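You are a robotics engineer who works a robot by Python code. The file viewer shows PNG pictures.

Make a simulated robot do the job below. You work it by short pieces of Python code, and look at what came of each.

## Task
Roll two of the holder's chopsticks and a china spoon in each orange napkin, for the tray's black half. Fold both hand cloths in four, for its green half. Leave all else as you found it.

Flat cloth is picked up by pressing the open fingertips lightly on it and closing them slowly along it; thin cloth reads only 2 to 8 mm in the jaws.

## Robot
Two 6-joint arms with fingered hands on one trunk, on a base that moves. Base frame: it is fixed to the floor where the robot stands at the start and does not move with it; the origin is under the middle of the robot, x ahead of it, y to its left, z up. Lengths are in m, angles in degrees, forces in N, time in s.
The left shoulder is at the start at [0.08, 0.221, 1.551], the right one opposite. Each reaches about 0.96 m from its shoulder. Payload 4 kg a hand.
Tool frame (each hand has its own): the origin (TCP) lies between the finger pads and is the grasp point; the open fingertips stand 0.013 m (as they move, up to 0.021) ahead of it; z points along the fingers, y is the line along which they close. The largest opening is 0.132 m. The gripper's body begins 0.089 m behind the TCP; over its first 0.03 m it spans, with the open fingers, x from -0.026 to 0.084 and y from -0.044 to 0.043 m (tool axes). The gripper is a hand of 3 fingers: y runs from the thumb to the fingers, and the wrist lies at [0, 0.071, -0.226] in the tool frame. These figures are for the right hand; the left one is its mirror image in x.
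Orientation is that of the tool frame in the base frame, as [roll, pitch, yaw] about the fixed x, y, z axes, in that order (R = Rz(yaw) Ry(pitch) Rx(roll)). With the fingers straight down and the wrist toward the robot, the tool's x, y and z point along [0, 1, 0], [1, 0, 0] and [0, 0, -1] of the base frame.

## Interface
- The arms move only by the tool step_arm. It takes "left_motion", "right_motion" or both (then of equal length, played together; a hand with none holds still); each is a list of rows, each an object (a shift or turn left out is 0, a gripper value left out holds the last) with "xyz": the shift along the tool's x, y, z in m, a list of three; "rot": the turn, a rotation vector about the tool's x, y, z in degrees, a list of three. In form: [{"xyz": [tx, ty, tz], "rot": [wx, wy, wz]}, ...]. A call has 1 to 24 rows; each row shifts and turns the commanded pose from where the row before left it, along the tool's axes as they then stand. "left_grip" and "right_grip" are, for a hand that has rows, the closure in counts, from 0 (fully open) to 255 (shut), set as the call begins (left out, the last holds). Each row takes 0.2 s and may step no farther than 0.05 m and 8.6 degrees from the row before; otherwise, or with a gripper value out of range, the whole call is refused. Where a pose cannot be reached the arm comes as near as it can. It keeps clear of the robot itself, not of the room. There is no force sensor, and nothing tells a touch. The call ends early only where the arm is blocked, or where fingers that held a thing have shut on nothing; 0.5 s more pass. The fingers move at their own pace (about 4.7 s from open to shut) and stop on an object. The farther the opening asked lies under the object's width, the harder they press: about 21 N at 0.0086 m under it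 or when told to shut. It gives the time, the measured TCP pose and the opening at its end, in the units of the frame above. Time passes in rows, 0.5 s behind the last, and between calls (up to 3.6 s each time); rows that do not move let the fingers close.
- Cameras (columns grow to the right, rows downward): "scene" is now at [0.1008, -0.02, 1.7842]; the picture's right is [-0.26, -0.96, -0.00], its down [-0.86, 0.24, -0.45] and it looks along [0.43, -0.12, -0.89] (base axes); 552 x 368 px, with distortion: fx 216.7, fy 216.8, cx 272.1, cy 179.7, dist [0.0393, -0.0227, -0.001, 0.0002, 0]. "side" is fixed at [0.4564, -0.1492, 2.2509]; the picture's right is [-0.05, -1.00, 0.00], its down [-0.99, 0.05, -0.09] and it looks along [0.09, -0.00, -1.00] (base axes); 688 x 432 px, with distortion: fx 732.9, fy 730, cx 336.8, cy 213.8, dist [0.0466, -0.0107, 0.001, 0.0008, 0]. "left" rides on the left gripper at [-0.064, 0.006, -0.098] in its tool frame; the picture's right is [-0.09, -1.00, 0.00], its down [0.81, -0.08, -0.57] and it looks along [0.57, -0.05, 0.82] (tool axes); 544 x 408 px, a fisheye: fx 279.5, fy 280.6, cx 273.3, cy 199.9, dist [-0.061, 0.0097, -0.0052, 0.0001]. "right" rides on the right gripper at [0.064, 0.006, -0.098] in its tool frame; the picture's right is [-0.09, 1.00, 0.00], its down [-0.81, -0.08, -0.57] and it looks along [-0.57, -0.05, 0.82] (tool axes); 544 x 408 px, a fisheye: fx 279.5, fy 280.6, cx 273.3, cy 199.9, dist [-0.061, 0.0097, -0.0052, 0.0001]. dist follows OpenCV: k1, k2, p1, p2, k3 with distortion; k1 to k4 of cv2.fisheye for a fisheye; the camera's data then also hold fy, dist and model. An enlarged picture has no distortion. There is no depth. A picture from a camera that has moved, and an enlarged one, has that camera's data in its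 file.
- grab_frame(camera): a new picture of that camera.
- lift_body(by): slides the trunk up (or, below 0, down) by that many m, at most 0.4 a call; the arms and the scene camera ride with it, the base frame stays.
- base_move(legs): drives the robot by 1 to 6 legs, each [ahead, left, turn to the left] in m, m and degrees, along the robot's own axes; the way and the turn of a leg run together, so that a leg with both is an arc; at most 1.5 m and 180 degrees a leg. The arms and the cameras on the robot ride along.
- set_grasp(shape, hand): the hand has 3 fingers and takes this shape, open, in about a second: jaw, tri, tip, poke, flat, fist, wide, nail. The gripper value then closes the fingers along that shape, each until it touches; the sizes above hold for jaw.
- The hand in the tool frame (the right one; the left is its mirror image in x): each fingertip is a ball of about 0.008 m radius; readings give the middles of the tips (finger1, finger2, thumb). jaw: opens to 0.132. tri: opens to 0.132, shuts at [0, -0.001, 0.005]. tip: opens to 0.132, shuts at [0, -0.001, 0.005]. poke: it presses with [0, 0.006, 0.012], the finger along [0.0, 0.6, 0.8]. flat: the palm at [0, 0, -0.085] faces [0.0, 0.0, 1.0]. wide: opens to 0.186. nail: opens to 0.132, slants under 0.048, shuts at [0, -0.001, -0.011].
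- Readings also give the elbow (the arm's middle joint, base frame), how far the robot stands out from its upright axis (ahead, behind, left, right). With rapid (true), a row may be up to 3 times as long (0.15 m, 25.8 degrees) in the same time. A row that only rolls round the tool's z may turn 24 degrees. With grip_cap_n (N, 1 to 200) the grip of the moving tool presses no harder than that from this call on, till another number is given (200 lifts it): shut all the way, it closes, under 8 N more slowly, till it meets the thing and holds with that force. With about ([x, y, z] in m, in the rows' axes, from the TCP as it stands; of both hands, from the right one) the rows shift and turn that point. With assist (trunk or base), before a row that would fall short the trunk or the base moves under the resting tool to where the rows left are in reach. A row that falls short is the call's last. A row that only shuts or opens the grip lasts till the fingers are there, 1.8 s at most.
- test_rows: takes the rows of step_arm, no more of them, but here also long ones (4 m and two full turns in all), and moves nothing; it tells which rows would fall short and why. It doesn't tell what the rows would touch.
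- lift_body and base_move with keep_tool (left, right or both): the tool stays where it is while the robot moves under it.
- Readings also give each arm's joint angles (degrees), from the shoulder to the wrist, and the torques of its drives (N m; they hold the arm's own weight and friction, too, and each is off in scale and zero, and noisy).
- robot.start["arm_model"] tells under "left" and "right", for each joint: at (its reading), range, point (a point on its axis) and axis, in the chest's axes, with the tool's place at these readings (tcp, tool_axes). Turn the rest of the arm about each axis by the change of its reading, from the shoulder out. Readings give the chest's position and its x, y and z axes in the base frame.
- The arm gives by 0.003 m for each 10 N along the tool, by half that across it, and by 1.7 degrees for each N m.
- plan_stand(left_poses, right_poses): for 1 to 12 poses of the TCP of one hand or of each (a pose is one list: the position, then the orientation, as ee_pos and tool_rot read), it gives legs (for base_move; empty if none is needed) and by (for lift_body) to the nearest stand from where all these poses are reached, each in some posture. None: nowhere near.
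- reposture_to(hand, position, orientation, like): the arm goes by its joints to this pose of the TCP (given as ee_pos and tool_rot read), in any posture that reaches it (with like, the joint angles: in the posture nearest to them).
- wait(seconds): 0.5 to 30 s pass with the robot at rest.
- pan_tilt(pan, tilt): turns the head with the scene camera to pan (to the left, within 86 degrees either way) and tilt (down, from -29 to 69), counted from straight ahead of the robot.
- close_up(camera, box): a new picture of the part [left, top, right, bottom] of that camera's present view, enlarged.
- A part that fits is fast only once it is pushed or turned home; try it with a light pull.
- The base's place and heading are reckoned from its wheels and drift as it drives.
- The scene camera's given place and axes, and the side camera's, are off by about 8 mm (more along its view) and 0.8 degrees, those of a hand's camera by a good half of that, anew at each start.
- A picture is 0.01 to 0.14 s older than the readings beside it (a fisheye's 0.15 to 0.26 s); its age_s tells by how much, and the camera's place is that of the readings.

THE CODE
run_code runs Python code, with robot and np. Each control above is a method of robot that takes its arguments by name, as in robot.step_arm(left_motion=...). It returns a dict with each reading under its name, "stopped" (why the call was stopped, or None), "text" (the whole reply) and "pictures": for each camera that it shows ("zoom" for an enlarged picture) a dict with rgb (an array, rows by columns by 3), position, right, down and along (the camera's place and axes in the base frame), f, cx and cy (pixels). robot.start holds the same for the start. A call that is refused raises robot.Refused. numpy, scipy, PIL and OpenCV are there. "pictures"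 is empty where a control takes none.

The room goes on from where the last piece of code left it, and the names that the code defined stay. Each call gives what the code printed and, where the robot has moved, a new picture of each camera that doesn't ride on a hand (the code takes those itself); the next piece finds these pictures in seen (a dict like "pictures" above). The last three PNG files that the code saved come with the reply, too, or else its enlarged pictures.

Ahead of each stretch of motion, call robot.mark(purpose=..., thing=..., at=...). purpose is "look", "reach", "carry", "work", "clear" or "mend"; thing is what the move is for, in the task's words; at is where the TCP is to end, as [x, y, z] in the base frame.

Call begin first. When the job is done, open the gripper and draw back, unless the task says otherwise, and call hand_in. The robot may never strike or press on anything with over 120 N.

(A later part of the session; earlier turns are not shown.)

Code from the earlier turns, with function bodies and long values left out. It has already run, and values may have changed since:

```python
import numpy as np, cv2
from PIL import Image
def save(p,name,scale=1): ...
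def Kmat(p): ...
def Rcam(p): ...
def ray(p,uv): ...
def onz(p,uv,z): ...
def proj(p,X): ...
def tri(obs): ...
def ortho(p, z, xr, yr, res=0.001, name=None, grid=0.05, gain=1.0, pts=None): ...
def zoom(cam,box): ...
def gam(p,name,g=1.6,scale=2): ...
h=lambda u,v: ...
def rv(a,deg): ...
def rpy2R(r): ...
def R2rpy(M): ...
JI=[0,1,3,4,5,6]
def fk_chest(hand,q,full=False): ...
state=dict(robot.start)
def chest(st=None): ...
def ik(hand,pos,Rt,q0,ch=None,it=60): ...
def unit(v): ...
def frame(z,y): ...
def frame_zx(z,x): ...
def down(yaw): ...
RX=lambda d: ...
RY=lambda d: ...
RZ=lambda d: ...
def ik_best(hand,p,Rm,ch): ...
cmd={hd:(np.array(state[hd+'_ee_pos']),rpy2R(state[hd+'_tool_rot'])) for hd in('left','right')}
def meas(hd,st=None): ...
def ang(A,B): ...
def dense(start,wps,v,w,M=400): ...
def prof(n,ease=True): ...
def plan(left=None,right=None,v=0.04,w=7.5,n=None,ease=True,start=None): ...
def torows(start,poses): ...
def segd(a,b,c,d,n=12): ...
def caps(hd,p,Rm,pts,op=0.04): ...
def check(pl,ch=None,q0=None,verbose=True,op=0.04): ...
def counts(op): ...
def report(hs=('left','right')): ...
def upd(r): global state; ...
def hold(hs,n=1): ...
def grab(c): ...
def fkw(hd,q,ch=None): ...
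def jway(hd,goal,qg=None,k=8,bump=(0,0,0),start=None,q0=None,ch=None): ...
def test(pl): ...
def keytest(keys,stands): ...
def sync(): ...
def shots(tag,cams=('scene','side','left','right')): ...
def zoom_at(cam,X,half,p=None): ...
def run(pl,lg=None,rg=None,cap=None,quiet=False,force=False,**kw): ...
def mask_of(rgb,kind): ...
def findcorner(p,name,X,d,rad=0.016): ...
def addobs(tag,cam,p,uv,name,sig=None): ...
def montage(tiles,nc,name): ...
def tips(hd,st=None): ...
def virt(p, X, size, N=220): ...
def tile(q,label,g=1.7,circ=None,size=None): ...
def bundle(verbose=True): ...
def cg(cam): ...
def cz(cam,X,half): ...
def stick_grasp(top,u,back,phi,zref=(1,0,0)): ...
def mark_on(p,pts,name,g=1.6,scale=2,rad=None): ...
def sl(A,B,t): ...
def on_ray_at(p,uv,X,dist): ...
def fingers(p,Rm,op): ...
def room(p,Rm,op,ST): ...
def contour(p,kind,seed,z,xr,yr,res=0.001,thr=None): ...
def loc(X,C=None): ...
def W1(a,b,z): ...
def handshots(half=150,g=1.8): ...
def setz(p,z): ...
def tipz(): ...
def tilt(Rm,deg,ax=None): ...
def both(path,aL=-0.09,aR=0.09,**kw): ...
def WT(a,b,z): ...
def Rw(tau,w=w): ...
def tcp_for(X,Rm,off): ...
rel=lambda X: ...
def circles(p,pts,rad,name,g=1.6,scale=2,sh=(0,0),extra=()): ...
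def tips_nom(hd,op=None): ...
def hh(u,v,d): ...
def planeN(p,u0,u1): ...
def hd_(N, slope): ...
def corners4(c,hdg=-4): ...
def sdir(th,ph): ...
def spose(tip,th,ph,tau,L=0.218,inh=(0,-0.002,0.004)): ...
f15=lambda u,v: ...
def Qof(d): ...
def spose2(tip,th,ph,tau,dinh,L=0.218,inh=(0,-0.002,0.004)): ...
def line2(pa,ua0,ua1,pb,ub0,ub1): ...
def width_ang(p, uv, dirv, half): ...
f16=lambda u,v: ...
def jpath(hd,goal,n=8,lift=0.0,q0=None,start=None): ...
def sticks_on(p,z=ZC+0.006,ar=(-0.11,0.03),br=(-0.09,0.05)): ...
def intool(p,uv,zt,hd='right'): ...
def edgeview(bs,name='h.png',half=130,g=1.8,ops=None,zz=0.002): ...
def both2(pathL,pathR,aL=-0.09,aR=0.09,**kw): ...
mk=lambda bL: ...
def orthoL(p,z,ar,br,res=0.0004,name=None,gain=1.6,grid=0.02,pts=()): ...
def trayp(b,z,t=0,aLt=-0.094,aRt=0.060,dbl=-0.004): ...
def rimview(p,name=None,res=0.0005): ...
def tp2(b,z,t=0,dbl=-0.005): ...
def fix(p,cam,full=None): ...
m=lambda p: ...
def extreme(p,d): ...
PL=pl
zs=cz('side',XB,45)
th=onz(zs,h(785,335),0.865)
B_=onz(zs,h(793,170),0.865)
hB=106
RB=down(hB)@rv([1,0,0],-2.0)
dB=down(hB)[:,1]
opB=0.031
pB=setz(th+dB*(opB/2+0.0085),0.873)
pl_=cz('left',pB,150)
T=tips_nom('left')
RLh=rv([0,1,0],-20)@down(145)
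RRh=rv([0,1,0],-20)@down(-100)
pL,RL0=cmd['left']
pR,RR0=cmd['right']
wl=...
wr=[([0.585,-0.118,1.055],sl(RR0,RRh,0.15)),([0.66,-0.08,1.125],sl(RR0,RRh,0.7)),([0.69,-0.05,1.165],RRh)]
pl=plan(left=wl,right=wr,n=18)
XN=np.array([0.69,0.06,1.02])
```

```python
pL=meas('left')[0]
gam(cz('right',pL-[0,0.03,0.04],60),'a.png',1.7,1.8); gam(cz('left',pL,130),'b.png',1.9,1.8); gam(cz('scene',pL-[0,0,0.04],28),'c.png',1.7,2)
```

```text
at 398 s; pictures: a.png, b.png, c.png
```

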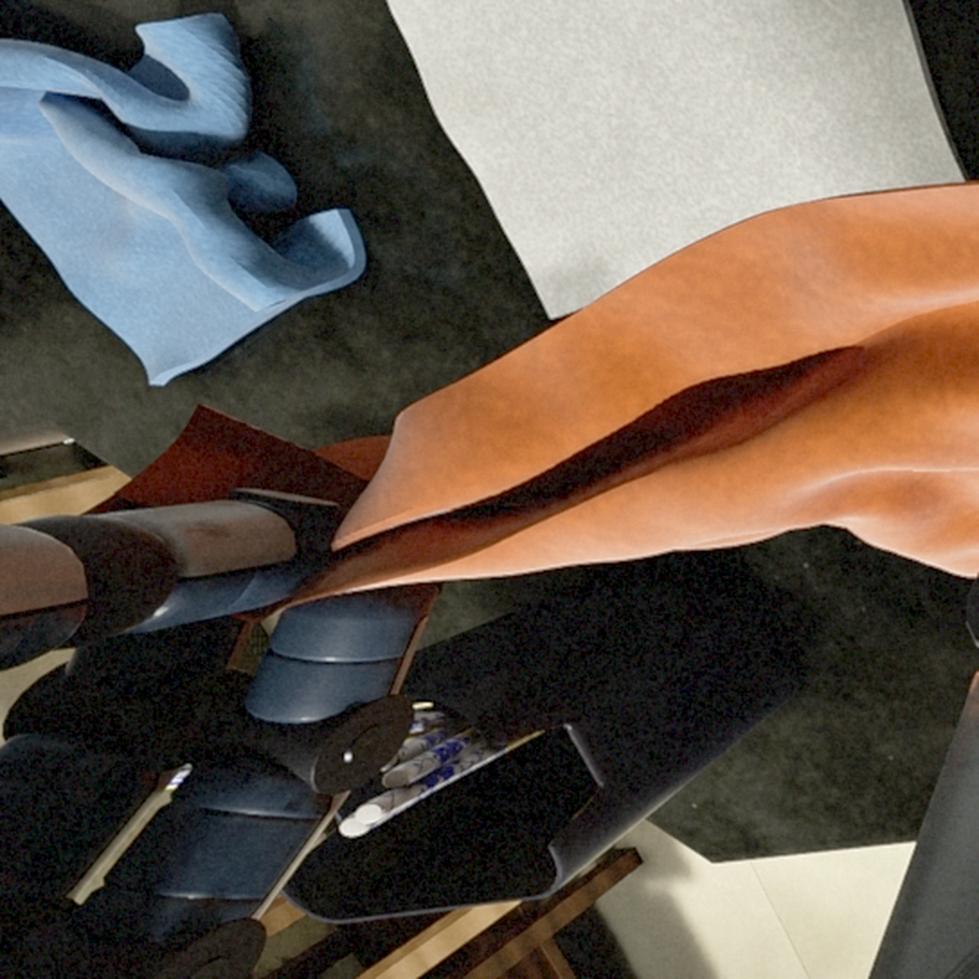

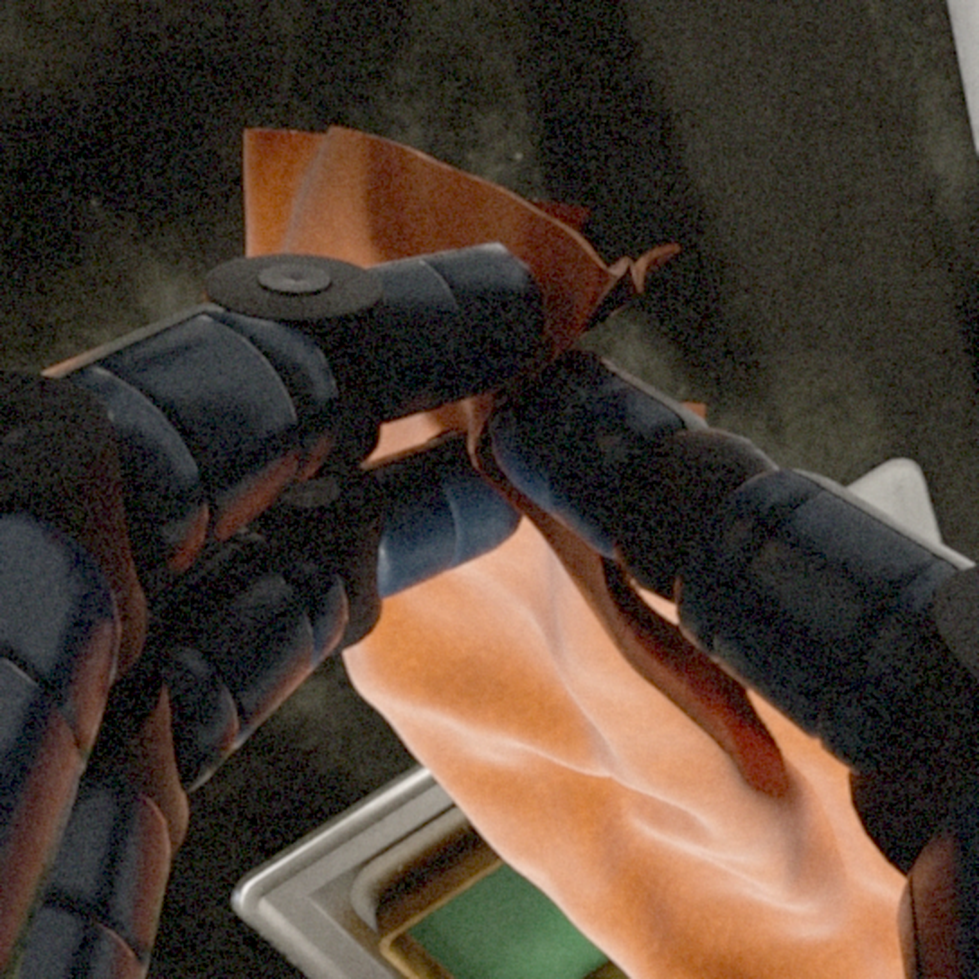

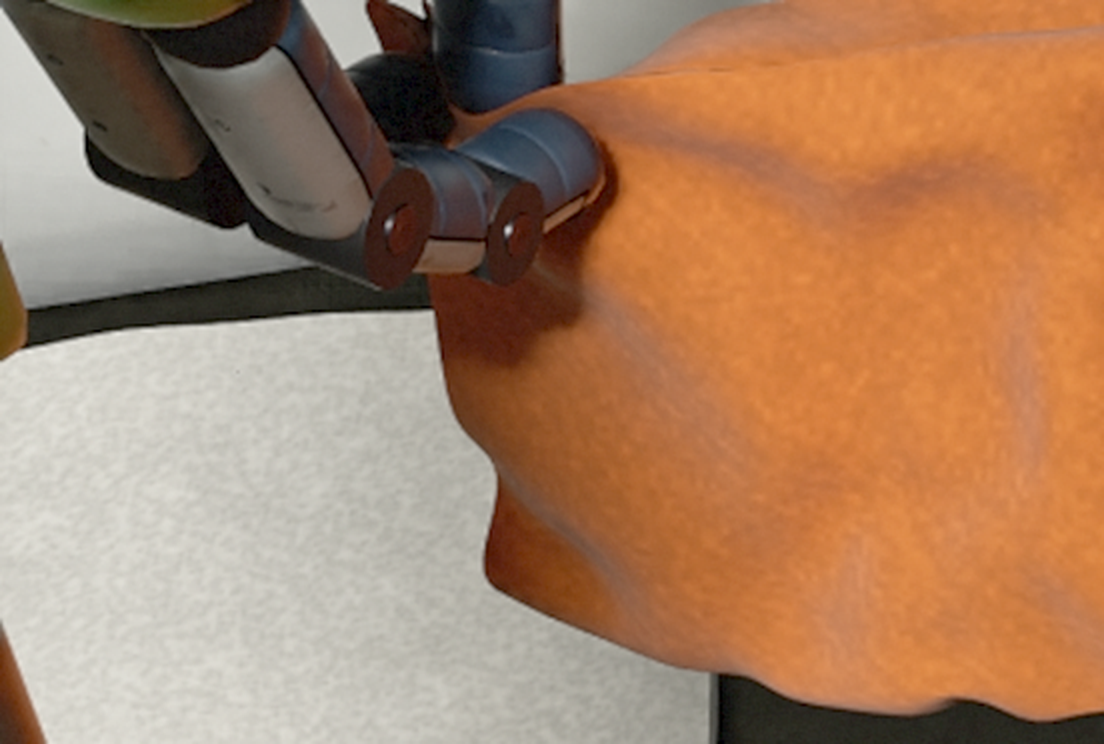

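```python
zR=cz('right',pL-[0,0.03,0.04],60); zL=cz('left',pL,130); zC=cz('scene',pL-[0,0,0.04],28); zS=cz('side',XN,130); fR=cg('right'); fL=cg('left')
k=lambda u,v:((u-0.4)/1.8,(v-0.4)/1.8)
print('left fold',tri([(zC,h(487,572)),(zL,k(245,128))]))
print('D',tri([(zS,h(760,184)),(fR,(745-544,91))]), tri([(zS,h(760,184)),(zL,k(703,404))]))
for z in (0.87,0.90,0.95,1.0,1.05): 
    X=onz(zL,k(588,208),z); print(z,X.round(3),(proj(zR,X)[0]*1.8).round(),(proj(zS,X)[0]*2).round(),(proj(zC,X)[0]*2).round())
gam(cz('right',np.array([0.72,0.03,0.95]),100),'a.png',1.7,1.8)
```

```text
left fold (array([0.69969867, 0.20014535, 1.07151838]), [0.0003, 0.0003])
D (array([0.7842133 , 0.03335552, 0.96717647]), [0.0013, 0.0013]) (array([0.78377934, 0.03297099, 0.96891086]), [0.0013, 0.0013])
0.87 [0.81  0.089 0.87 ] [1202.    8.] [644. 183.] [1328.  714.]
0.9 [0.801 0.098 0.9  ] [1159.   28.] [603. 189.] [1259.  665.]
0.95 [0.786 0.114 0.95 ] [1071.   67.] [530. 200.] [1132.  574.]
1.0 [0.771 0.129 1.   ] [957. 118.] [452. 211.] [990. 472.]
1.05 [0.756 0.145 1.05 ] [802. 188.] [366. 223.] [828. 357.]
at 398 s; pictures: a.png
```

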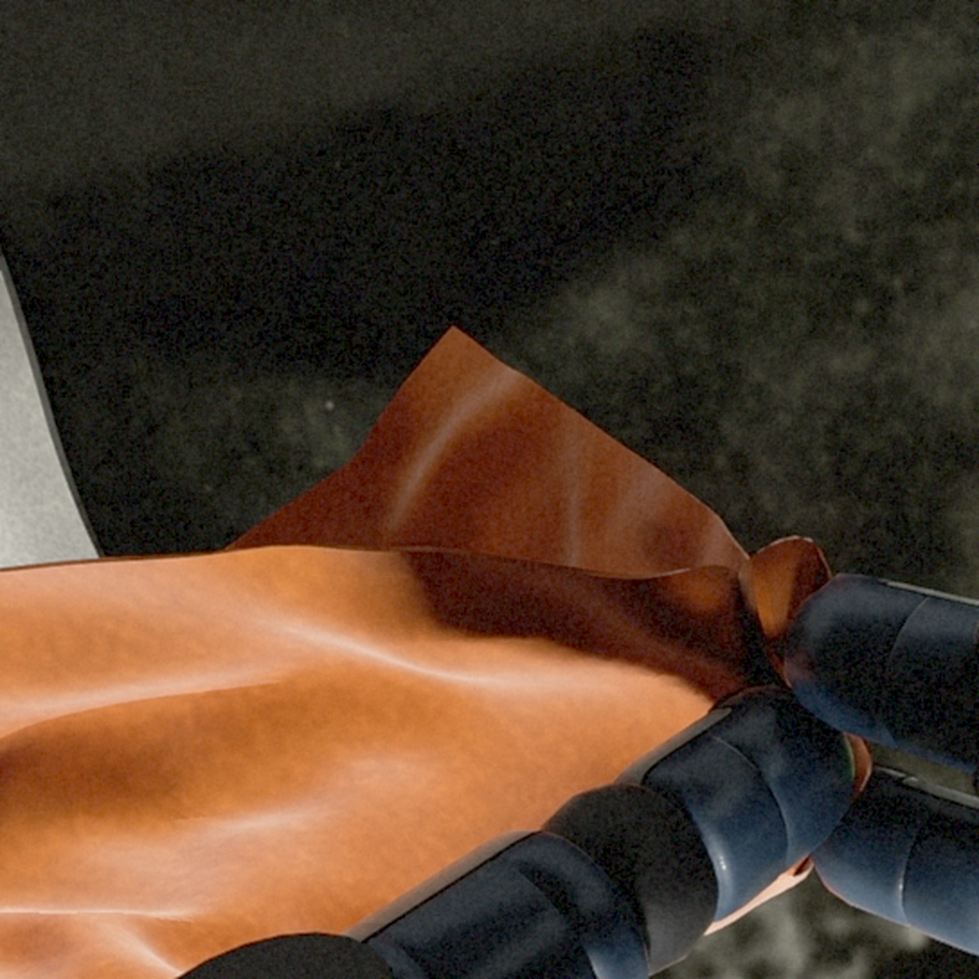

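```python
pL,RL0=cmd['left']; pR,RR0=cmd['right']
cands=[]
for rot in(40,55,65):
  for hdg in(145,160,175):
    Rg_=rv([1,0,0],-rot)@rv([0,1,0],-10)@down(hdg)
    q,ep,er,_=ik('left',np.array([0.67,0.035,1.0]),Rg_,np.array(state['left_joint angles'],float),chest())
    print(rot,hdg,q[JI].round(),round(ep,4),round(er,1),'z',Rg_[:,2].round(2),'y',Rg_[:,1].round(2))
```

```text
40 145 [ -5.  13.  96.  53. -55. 156.] 0.0 0.0 z [ 0.17 -0.63 -0.75] y [-0.81  0.35 -0.48]
40 160 [ -7.  12.  99.  39. -53. 172.] 0.0096 6.1 z [ 0.17 -0.63 -0.75] y [-0.93  0.16 -0.34]
40 175 [ -8.  14. 100.  24. -56. 172.] 0.0442 27.8 z [ 0.17 -0.63 -0.75] y [-0.98 -0.04 -0.19]
55 145 [ -1.  11.  90.  74. -50. 147.] 0.0 0.0 z [ 0.17 -0.81 -0.56] y [-0.81  0.21 -0.55]
55 160 [ -3.  10.  94.  59. -47. 170.] 0.0 0.0 z [ 0.17 -0.81 -0.56] y [-0.93  0.06 -0.37]
55 175 [ -4.  11.  96.  43. -48. 172.] 0.0364 22.9 z [ 0.17 -0.81 -0.56] y [-0.98 -0.09 -0.17]
65 145 [  0.  11.  85.  89. -50. 140.] 0.0 0.0 z [ 0.17 -0.89 -0.42] y [-0.81  0.11 -0.58]
65 160 [ -1.  10.  89.  75. -44. 163.] 0.0 0.0 z [ 0.17 -0.89 -0.42] y [-0.93 -0.   -0.38]
65 175 [ -2.  10.  92.  57. -44. 172.] 0.0269 16.9 z [ 0.17 -0.89 -0.42] y [-0.98 -0.12 -0.15]
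at 398 s; pictures: none, as the robot has not moved
```

```python
Rg_=rv([1,0,0],-62)@rv([0,1,0],-8)@down(158); RRh2=rv([0,1,0],-25)@down(-100)
A1=np.array([0.685,0.0,1.215]); gL=np.array([0.675,0.07,1.018])
robot.mark(purpose='mend',thing='second napkin, extra layer caught in the left pinch',at=gL.round(3).tolist())
wl=[([0.692,0.165,1.11],sl(RL0,Rg_,0.35)),([0.683,0.125,1.05],sl(RL0,Rg_,0.7)),(gL,Rg_)]
pl=plan(left=wl,right=[(A1,RRh2)],n=12); check(pl,op=0.04)
print(np.round([np.linalg.norm(a[0]-b[0]) for a,b in zip(pl['left'],pl['right'])],3))
run(pl)
XN=np.array([0.69,0.03,1.03])
gam(cz('scene',XN,60),'a.png',1.6,2); gam(cg('left'),'b.png',1.8,2); gam(cg('right'),'c.png',1.6,2)
```

```text
left 12 rows; ik err 0.0000 0.0 qmin [ -4.  12.  90.  20. -87. 155.] qmax [  6.  28. 114.  72. -52. 165.] end [  4.  12.  90.  72. -52. 164.] dq 6.0
   near: {}
right 12 rows; ik err 0.0000 0.0 qmin [ -16.   35.  107.   31. -104.  123.] qmax [ -10.   38.  110.   35. -104.  126.] end [ -16.   38.  110.   31. -104.  126.] dq 1.0
   near: {'cab': (0.058, 'wrist', 9)}
   arm-arm 0.123 ('palm', 'thumb', 0)
[0.213 0.21  0.209 0.21  0.211 0.208 0.206 0.205 0.206 0.207 0.208 0.209]
left at [0.6745 0.0702 1.0176] err mm [-0.5  0.2 -0.4] deg 0.10 open 0.0 q [  4.  12.  91.  72. -53. 164.] tau [ 0.08 12.34  9.11  0.9   0.58  0.17]
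right at [6.8480e-01 1.2000e-03 1.2144e+00] err mm [-0.2  1.2 -0.6] deg 0.32 open 0.0031 q [ -16.   38.  110.   30. -104.  127.] tau [-1.45 28.    7.6   0.37  0.36 -0.04]
t 400.5 chest [0.0445, 0.0199, 1.4162] stopped None
at 401 s; pictures: scene, side, a.png, b.png, c.png
```

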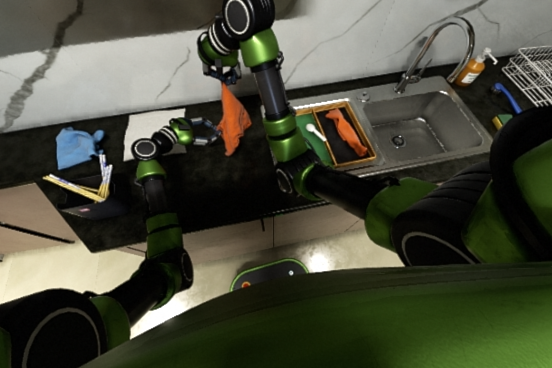

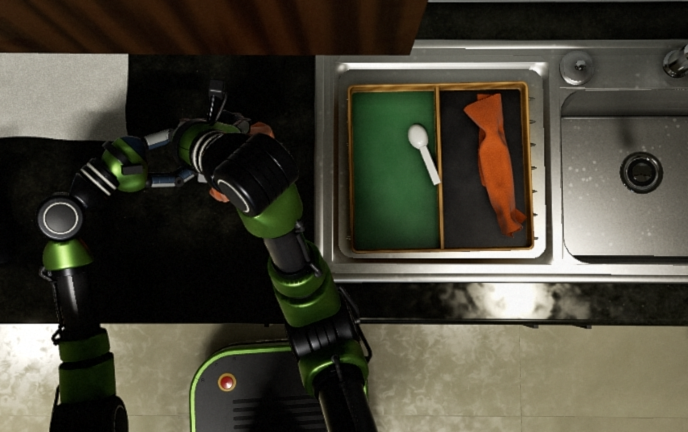

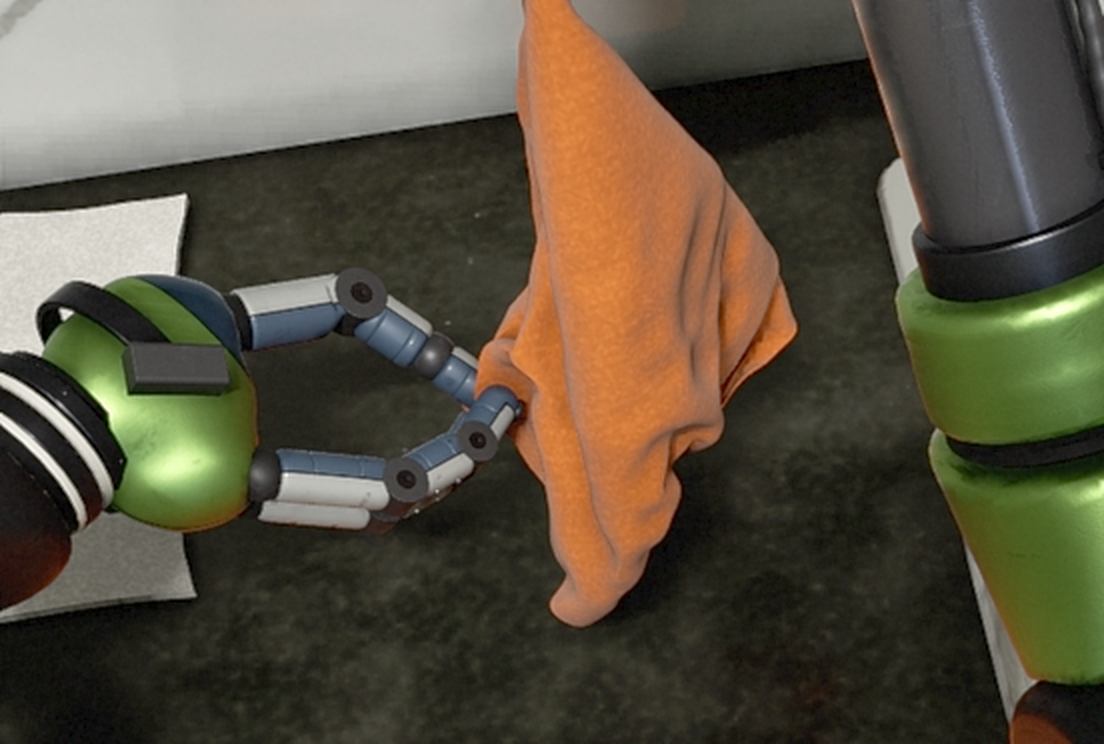

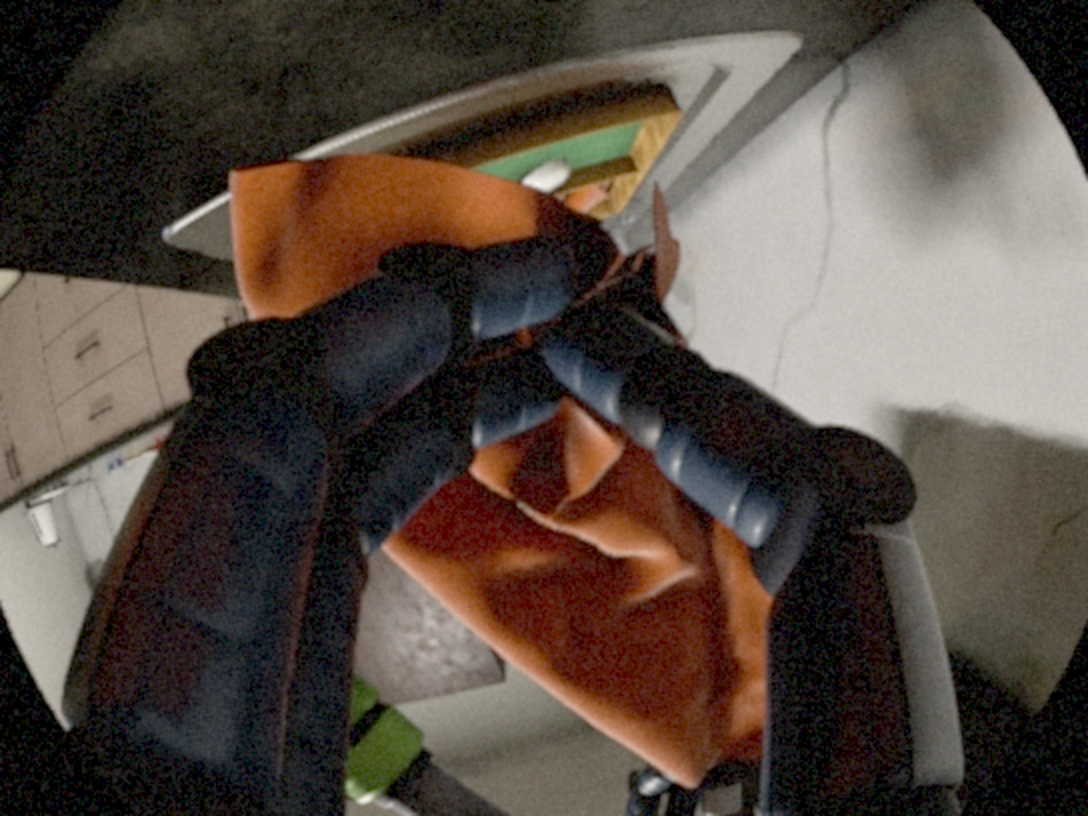

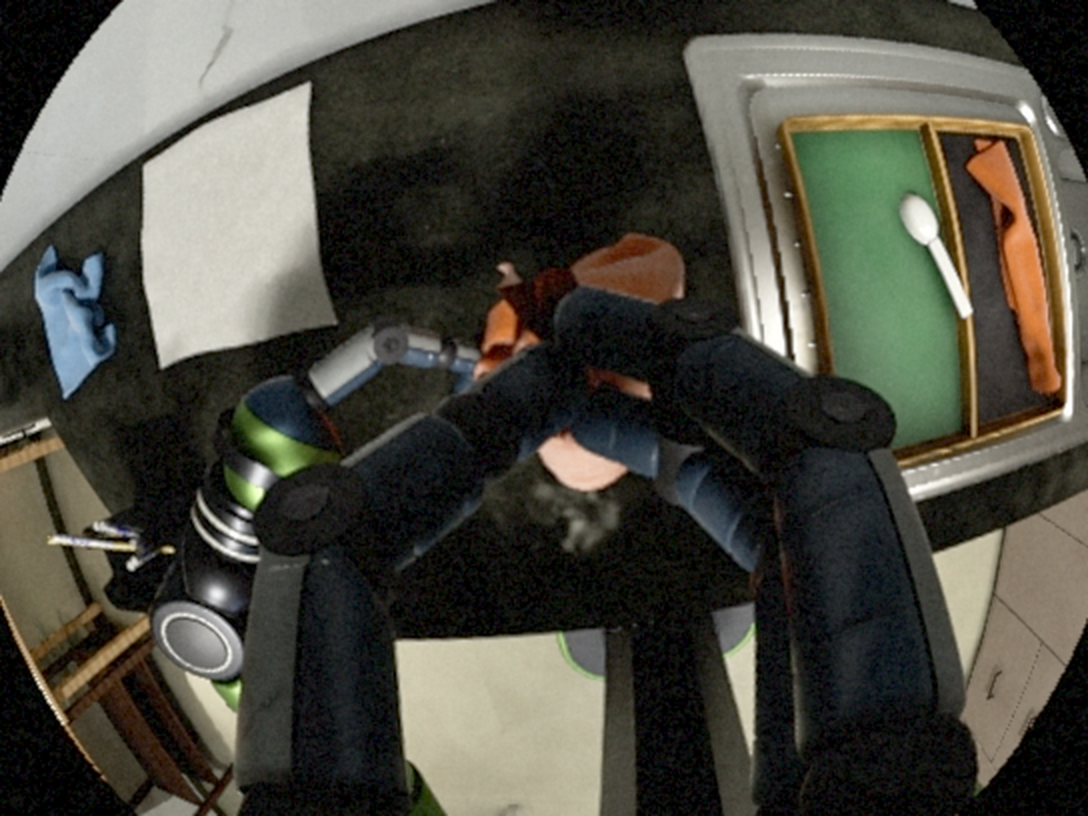

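```python
run(hold(['left'],3),lg=counts(0.05))
gam(cz('scene',XN,60),'a.png',1.6,2); gam(cg('left'),'b.png',1.8,2); gam(cg('right'),'c.png',1.6,2)
```

```text
left at [0.6747 0.0704 1.0177] err mm [-0.3  0.4 -0.3] deg 0.10 open 0.0496 q [  4.  12.  91.  72. -53. 164.] tau [-0.4  12.11  9.66  0.84  0.41  0.22]
t 402.5 chest [0.0446, 0.0198, 1.4162] stopped None
at 404 s; pictures: scene, side, a.png, b.png, c.png
```

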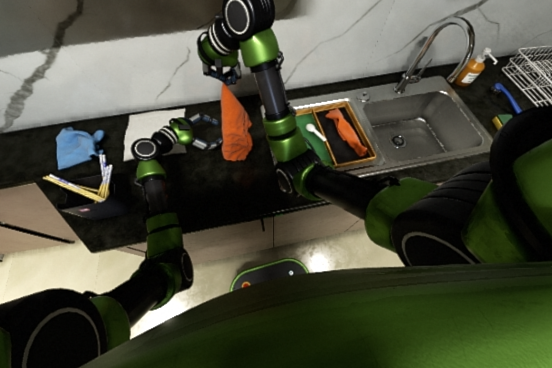

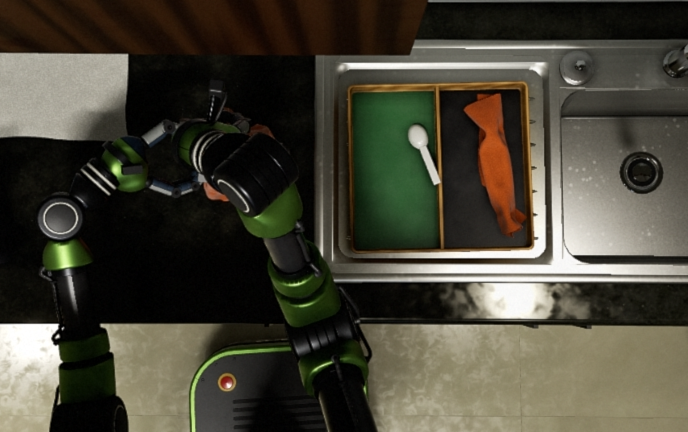

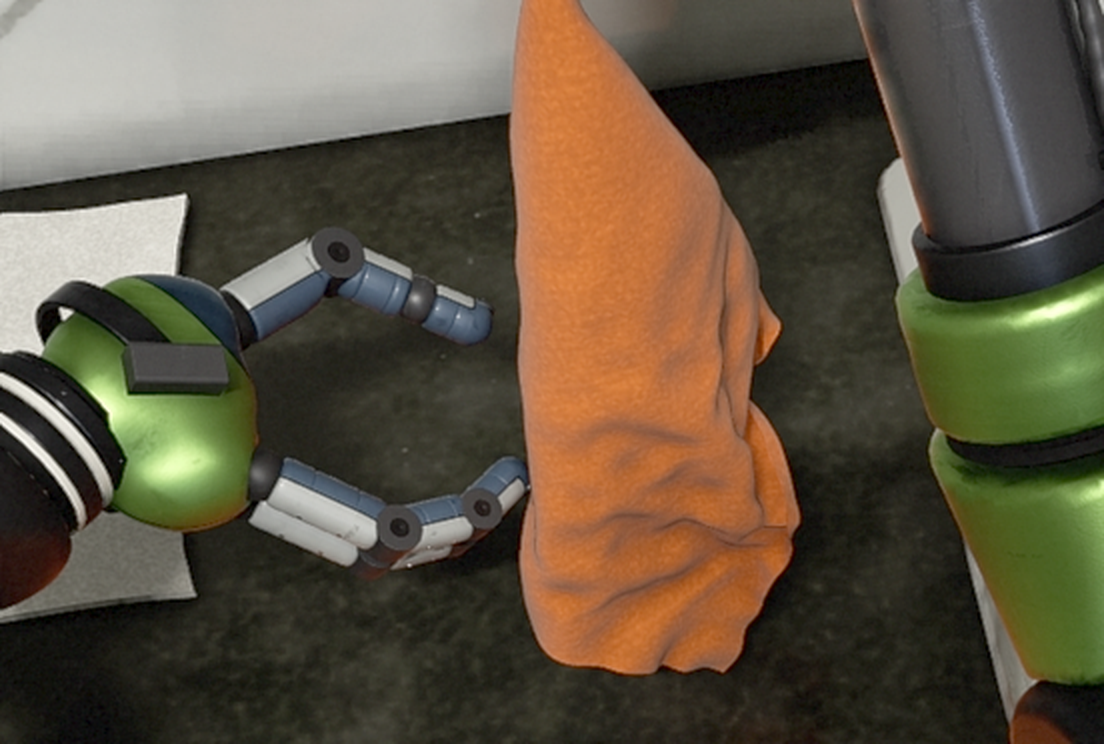

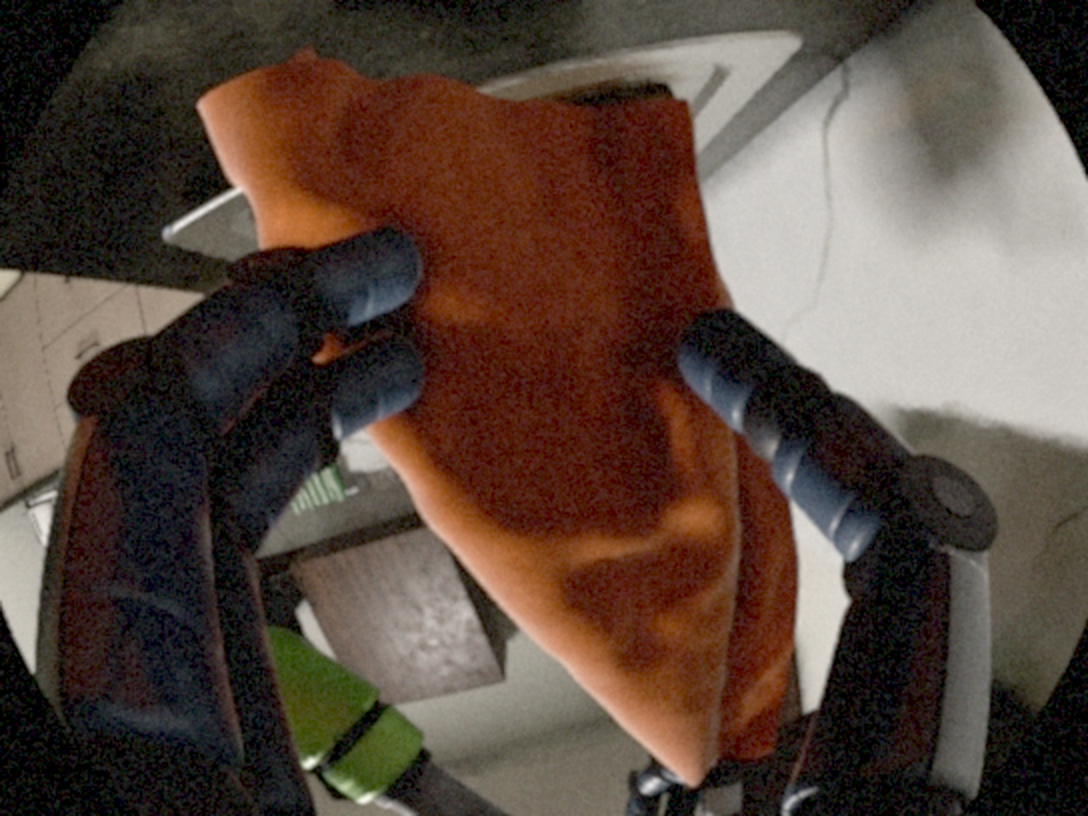

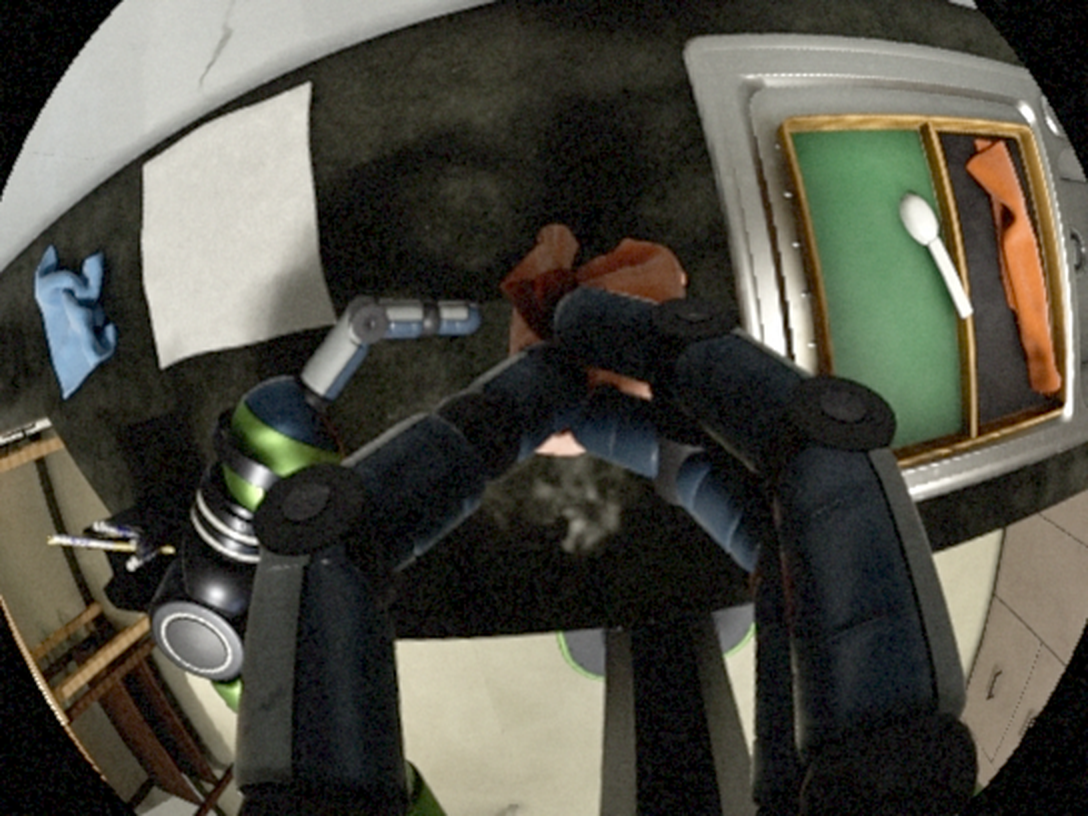

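```python
fL=cg('left'); fR=cg('right')
zR=cz('right',np.array([0.73,0.01,0.96]),55); gam(zR,'a.png',1.7,1.8)
zS=cz('side',np.array([0.72,0.01,0.96]),60); gam(zS,'b.png',1.8,2)
for d in(0.10,0.12,0.14,0.16,0.18,0.2):
    X=fL['position']+ray(fL,h(688,100))[0]*d; print(d,X.round(3),(proj(zR,X)[0]*1.8).round(),(proj(zS,X)[0]*2).round())
```

```text
0.1 [0.711 0.084 0.983] [ 36. 775.] [125. 484.]
0.12 [0.718 0.067 0.977] [143. 703.] [247. 441.]
0.14 [0.725 0.049 0.97 ] [247. 631.] [367. 399.]
0.16 [0.732 0.031 0.964] [350. 560.] [486. 357.]
0.18 [0.739 0.014 0.957] [452. 491.] [604. 315.]
0.2 [ 0.746 -0.004  0.951] [552. 422.] [720. 275.]
at 404 s; pictures: a.png, b.png
```

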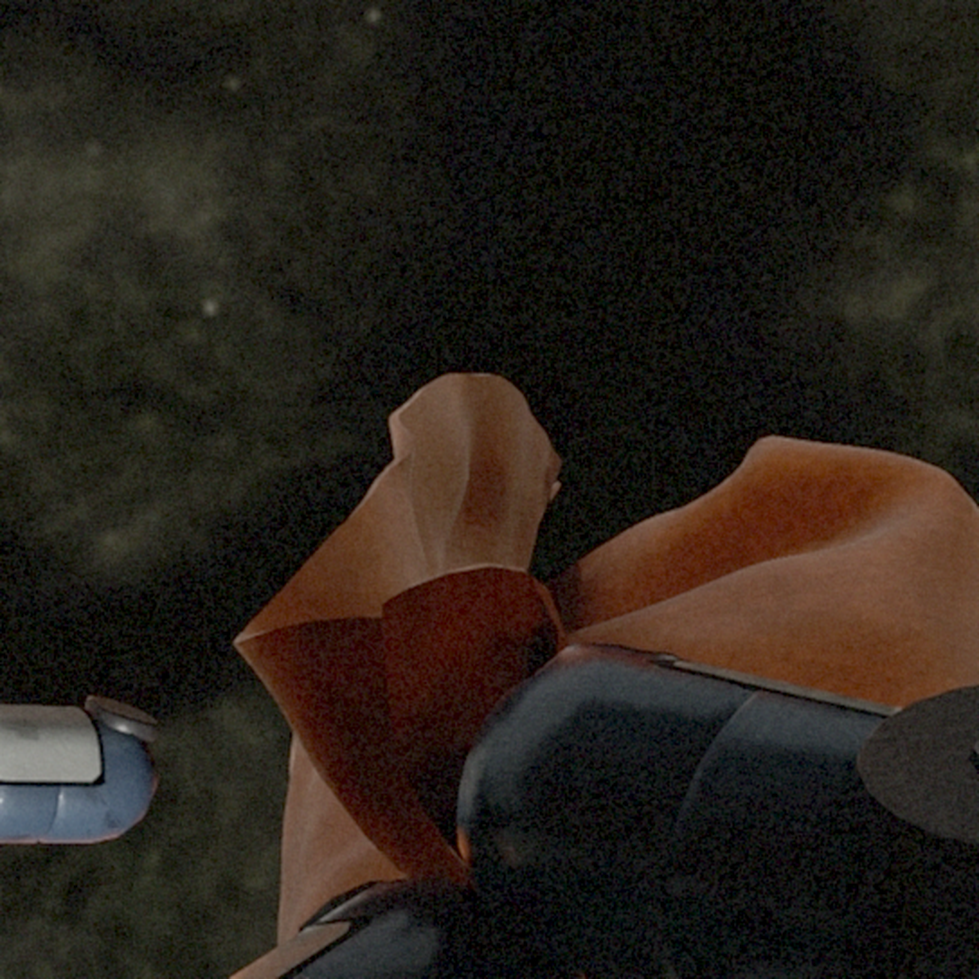

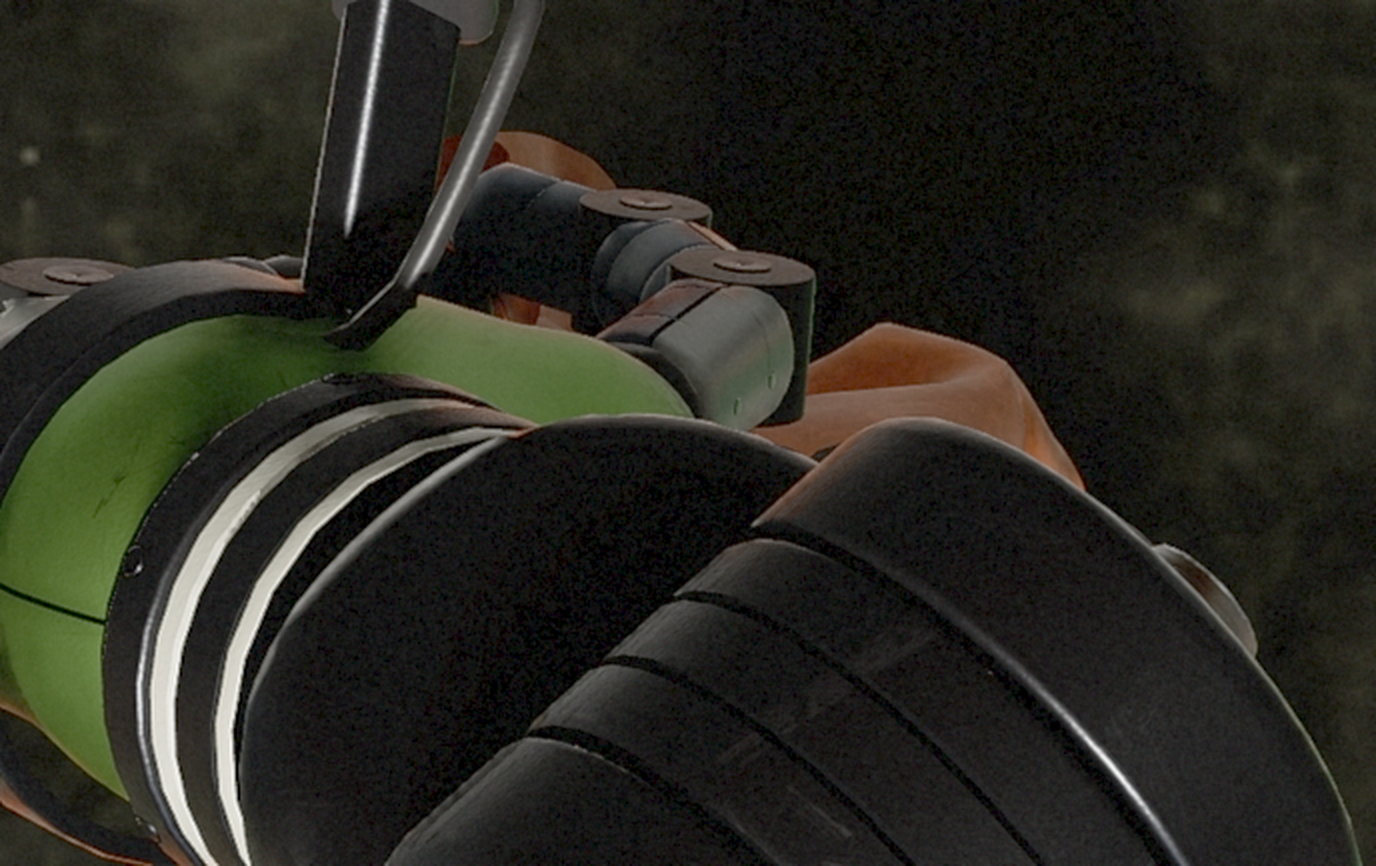

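```python
A2=np.array([0.665,-0.035,1.235]); q0=np.array(state['right_joint angles'],float)
for tw in(55,70,85):
    for py,rx in[(-25,0),(-35,0),(-45,0),(-35,15),(-35,-15)]:
        Rm=rv([1,0,0],rx)@rv([0,1,0],py)@down(-100+tw)
        q,ep,er,pts=ik('right',A2,Rm,q0,chest()); w_=A2+Rm@[0,0.071,-0.226]
        print(tw,py,rx,q[JI].round(),round(ep,4),round(er,1),'wrist',w_.round(2))
```

```text
55 -25 0 [ -11.   48.  103.   47. -115.   90.] 0.0982 25.8 wrist [ 0.61 -0.09  1.46]
55 -35 0 [ -13.   43.  112.   39. -115.   82.] 0.0833 21.8 wrist [ 0.58 -0.09  1.45]
55 -45 0 [ -15.   37.  119.   30. -115.   74.] 0.0594 15.5 wrist [ 0.54 -0.09  1.43]
55 -35 15 [  -7.   39.  113.   54. -115.   87.] 0.0396 10.4 wrist [ 0.58 -0.14  1.43]
55 -35 -15 [ -19.   46.  110.   19. -115.   72.] 0.123 32.1 wrist [ 0.58 -0.03  1.45]
70 -25 0 [ -11.   51.  101.   47. -115.   79.] 0.1378 36.1 wrist [ 0.63 -0.07  1.47]
70 -35 0 [ -13.   46.  111.   36. -115.   70.] 0.1253 32.6 wrist [ 0.59 -0.07  1.46]
70 -45 0 [ -15.   39.  118.   26. -115.   60.] 0.1009 26.0 wrist [ 0.55 -0.07  1.44]
70 -35 15 [  -8.   41.  111.   52. -115.   75.] 0.0778 20.3 wrist [ 0.59 -0.13  1.44]
70 -35 -15 [ -20.   48.  112.   11. -115.   55.] 0.1731 44.3 wrist [ 0.59 -0.01  1.46]
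85 -25 0 [ -11.   54.  101.   44. -115.   65.] 0.1828 47.3 wrist [ 0.63 -0.05  1.47]
85 -35 0 [ -14.   48.  113.   31. -115.   55.] 0.1738 44.4 wrist [ 0.59 -0.05  1.46]
85 -45 0 [ -17.   41.  120.   16. -115.   43.] 0.1452 36.5 wrist [ 0.55 -0.05  1.44]
85 -35 15 [  -8.   44.  111.   48. -115.   62.] 0.1184 30.5 wrist [ 0.59 -0.11  1.45]
85 -35 -15 [ -27.   49.  116.  -18. -115.   22.] 0.2266 55.6 wrist [0.59 0.01 1.46]
at 404 s; pictures: none, as the robot has not moved
```

```python
cp,cR=chest(); print(state['trunk travel left (down, up)'])
for dz in(0.0,0.13):
  ch=(cp+[0,0,dz],cR); print('dz',dz)
  for A2 in(np.array([0.64,-0.035,1.235]),):
    for tw in(45,60,75):
      for py,rx in[(-25,15),(-35,15),(-25,30),(-40,30),(-20,45)]:
        a=np.array([rx,py,0.]); Rm=rv(a,np.linalg.norm(a))@down(-100+tw)
        q,ep,er,pts=ik('right',A2,Rm,q0,ch); w_=A2+Rm@[0,0.071,-0.226]
        if ep<0.002: print(tw,py,rx,q[JI].round(),'wrist',w_.round(2))
  for az in(0,-15,-30):
    for el in(62,75):
      Rm=rv([0,0,1],az)@rv([1,0,0],-el)@down(165)
      q,ep,er,pts=ik('left',np.array([0.665,0.015,0.995]),Rm,np.array(state['left_joint angles'],float),ch); print('  L',az,el,q[JI].round(),round(ep,3),Rm[:,2].round(2),Rm[:,1].round(2))
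```

```text
[-0.669, 0.171]
dz 0.0
45 -40 30 [  -0.   29.  120.   69. -111.   86.] wrist [ 0.54 -0.2   1.38]
45 -20 45 [   5.   34.  104.   91. -111.   94.] wrist [ 0.62 -0.24  1.35]
  L 0 62 [ -2.  15.  85.  66. -53. 172.] 0.002 [ 0.   -0.88 -0.47] [-0.97  0.12 -0.23]
  L 0 75 [ -1.  15.  77.  86. -51. 163.] 0.0 [ 0.   -0.97 -0.26] [-0.97  0.07 -0.25]
  L -15 62 [ -1.  24.  71.  74. -67. 162.] 0.0 [-0.23 -0.85 -0.47] [-0.9   0.37 -0.23]
  L -15 75 [  0.  26.  60.  89. -67. 156.] 0.0 [-0.25 -0.93 -0.26] [-0.92  0.31 -0.25]
  L -30 62 [ -1.  36.  52.  78. -79. 151.] 0.0 [-0.44 -0.76 -0.47] [-0.78  0.59 -0.23]
  L -30 75 [ -0.  42.  33.  90. -81. 144.] 0.0 [-0.48 -0.84 -0.26] [-0.8   0.54 -0.25]
dz 0.13
45 -35 15 [  -7.   20.  115.   49. -111.   77.] wrist [ 0.55 -0.15  1.42]
45 -25 30 [   0.   23.  106.   69. -112.   79.] wrist [ 0.59 -0.2   1.4 ]
45 -40 30 [  -0.   15.  114.   64. -103.   67.] wrist [ 0.54 -0.2   1.38]
45 -20 45 [   4.   23.   97.   85. -110.   75.] wrist [ 0.62 -0.24  1.35]
60 -40 30 [  -1.   17.  113.   59. -111.   56.] wrist [ 0.55 -0.19  1.39]
  L 0 62 [ -2.  18.  58.  86. -47. 144.] 0.0 [ 0.   -0.88 -0.47] [-0.97  0.12 -0.23]
  L 0 75 [ -1.  24.  41. 107. -54. 129.] 0.0 [ 0.   -0.97 -0.26] [-0.97  0.07 -0.25]
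  L -15 62 [ -1.  32.  36.  87. -62. 132.] 0.0 [-0.23 -0.85 -0.47] [-0.9   0.37 -0.23]
  L -15 75 [  1.  46.   2. 105. -71. 114.] 0.019 [-0.25 -0.93 -0.26] [-0.92  0.31 -0.25]
  L -30 62 [ -1.  51.   2.  86. -73. 115.] 0.027 [-0.44 -0.76 -0.47] [-0.78  0.59 -0.23]
  L -30 75 [ -0.  49.   2.  94. -80. 119.] 0.061 [-0.48 -0.84 -0.26] [-0.8   0.54 -0.25]
at 404 s; pictures: none, as the robot has not moved
```

```python
a=np.array([30,-40,0.]); RRt2=rv(a,np.linalg.norm(a))@down(-55); A2=np.array([0.64,-0.035,1.232])
RLa=rv([0,0,1],-26)@rv([1,0,0],-68)@down(172)
gL=np.array([0.70,0.075,1.0])
robot.mark(purpose='reach',thing='hanging corner of the second napkin',at=[0.67,0.02,0.99])
pl=plan(left=[(gL,RLa)],right=[(A2,RRt2)],v=0.02,w=5); check(pl,op=0.05)
run(pl)
XN=np.array([0.66,0.0,1.03])
gam(cz('scene',XN,60),'a.png',1.6,2); fL=cg('left'); gam(fL,'b.png',1.8,2); gam(cz('side',XN,70),'c.png',1.7,2)
```

```text
left 12 rows; ik err 0.0000 0.0 qmin [  4.  14.  39.  72. -79. 153.] qmax [  5.  42.  89.  80. -54. 164.] end [  5.  42.  39.  80. -79. 153.] dq 6.0
   near: {}
right 12 rows; ik err 0.0000 0.0 qmin [ -15.   28.  111.   32. -111.   86.] qmax [  -0.   38.  120.   69. -104.  124.] end [  -0.   28.  120.   69. -111.   86.] dq 4.0
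   near: {}
   arm-arm 0.153 ('palm', 'thumb', 0)
left at [0.7007 0.0746 1.    ] err mm [ 0.7 -0.4  0. ] deg 0.17 open 0.0499 q [  5.  41.  41.  79. -80. 154.] tau [-0.78 19.88  8.97  1.01 -0.05  0.08]
right at [ 0.6401 -0.0347  1.2315] err mm [ 0.1  0.3 -0.5] deg 0.34 open 0.0031 q [  -1.   28.  121.   68. -111.   86.] tau [-1.37 22.79  6.69  0.54  0.41 -0.06]
t 407.1 chest [0.0451, 0.0194, 1.4162] stopped None
at 408 s; pictures: scene, side, a.png, b.png, c.png
```

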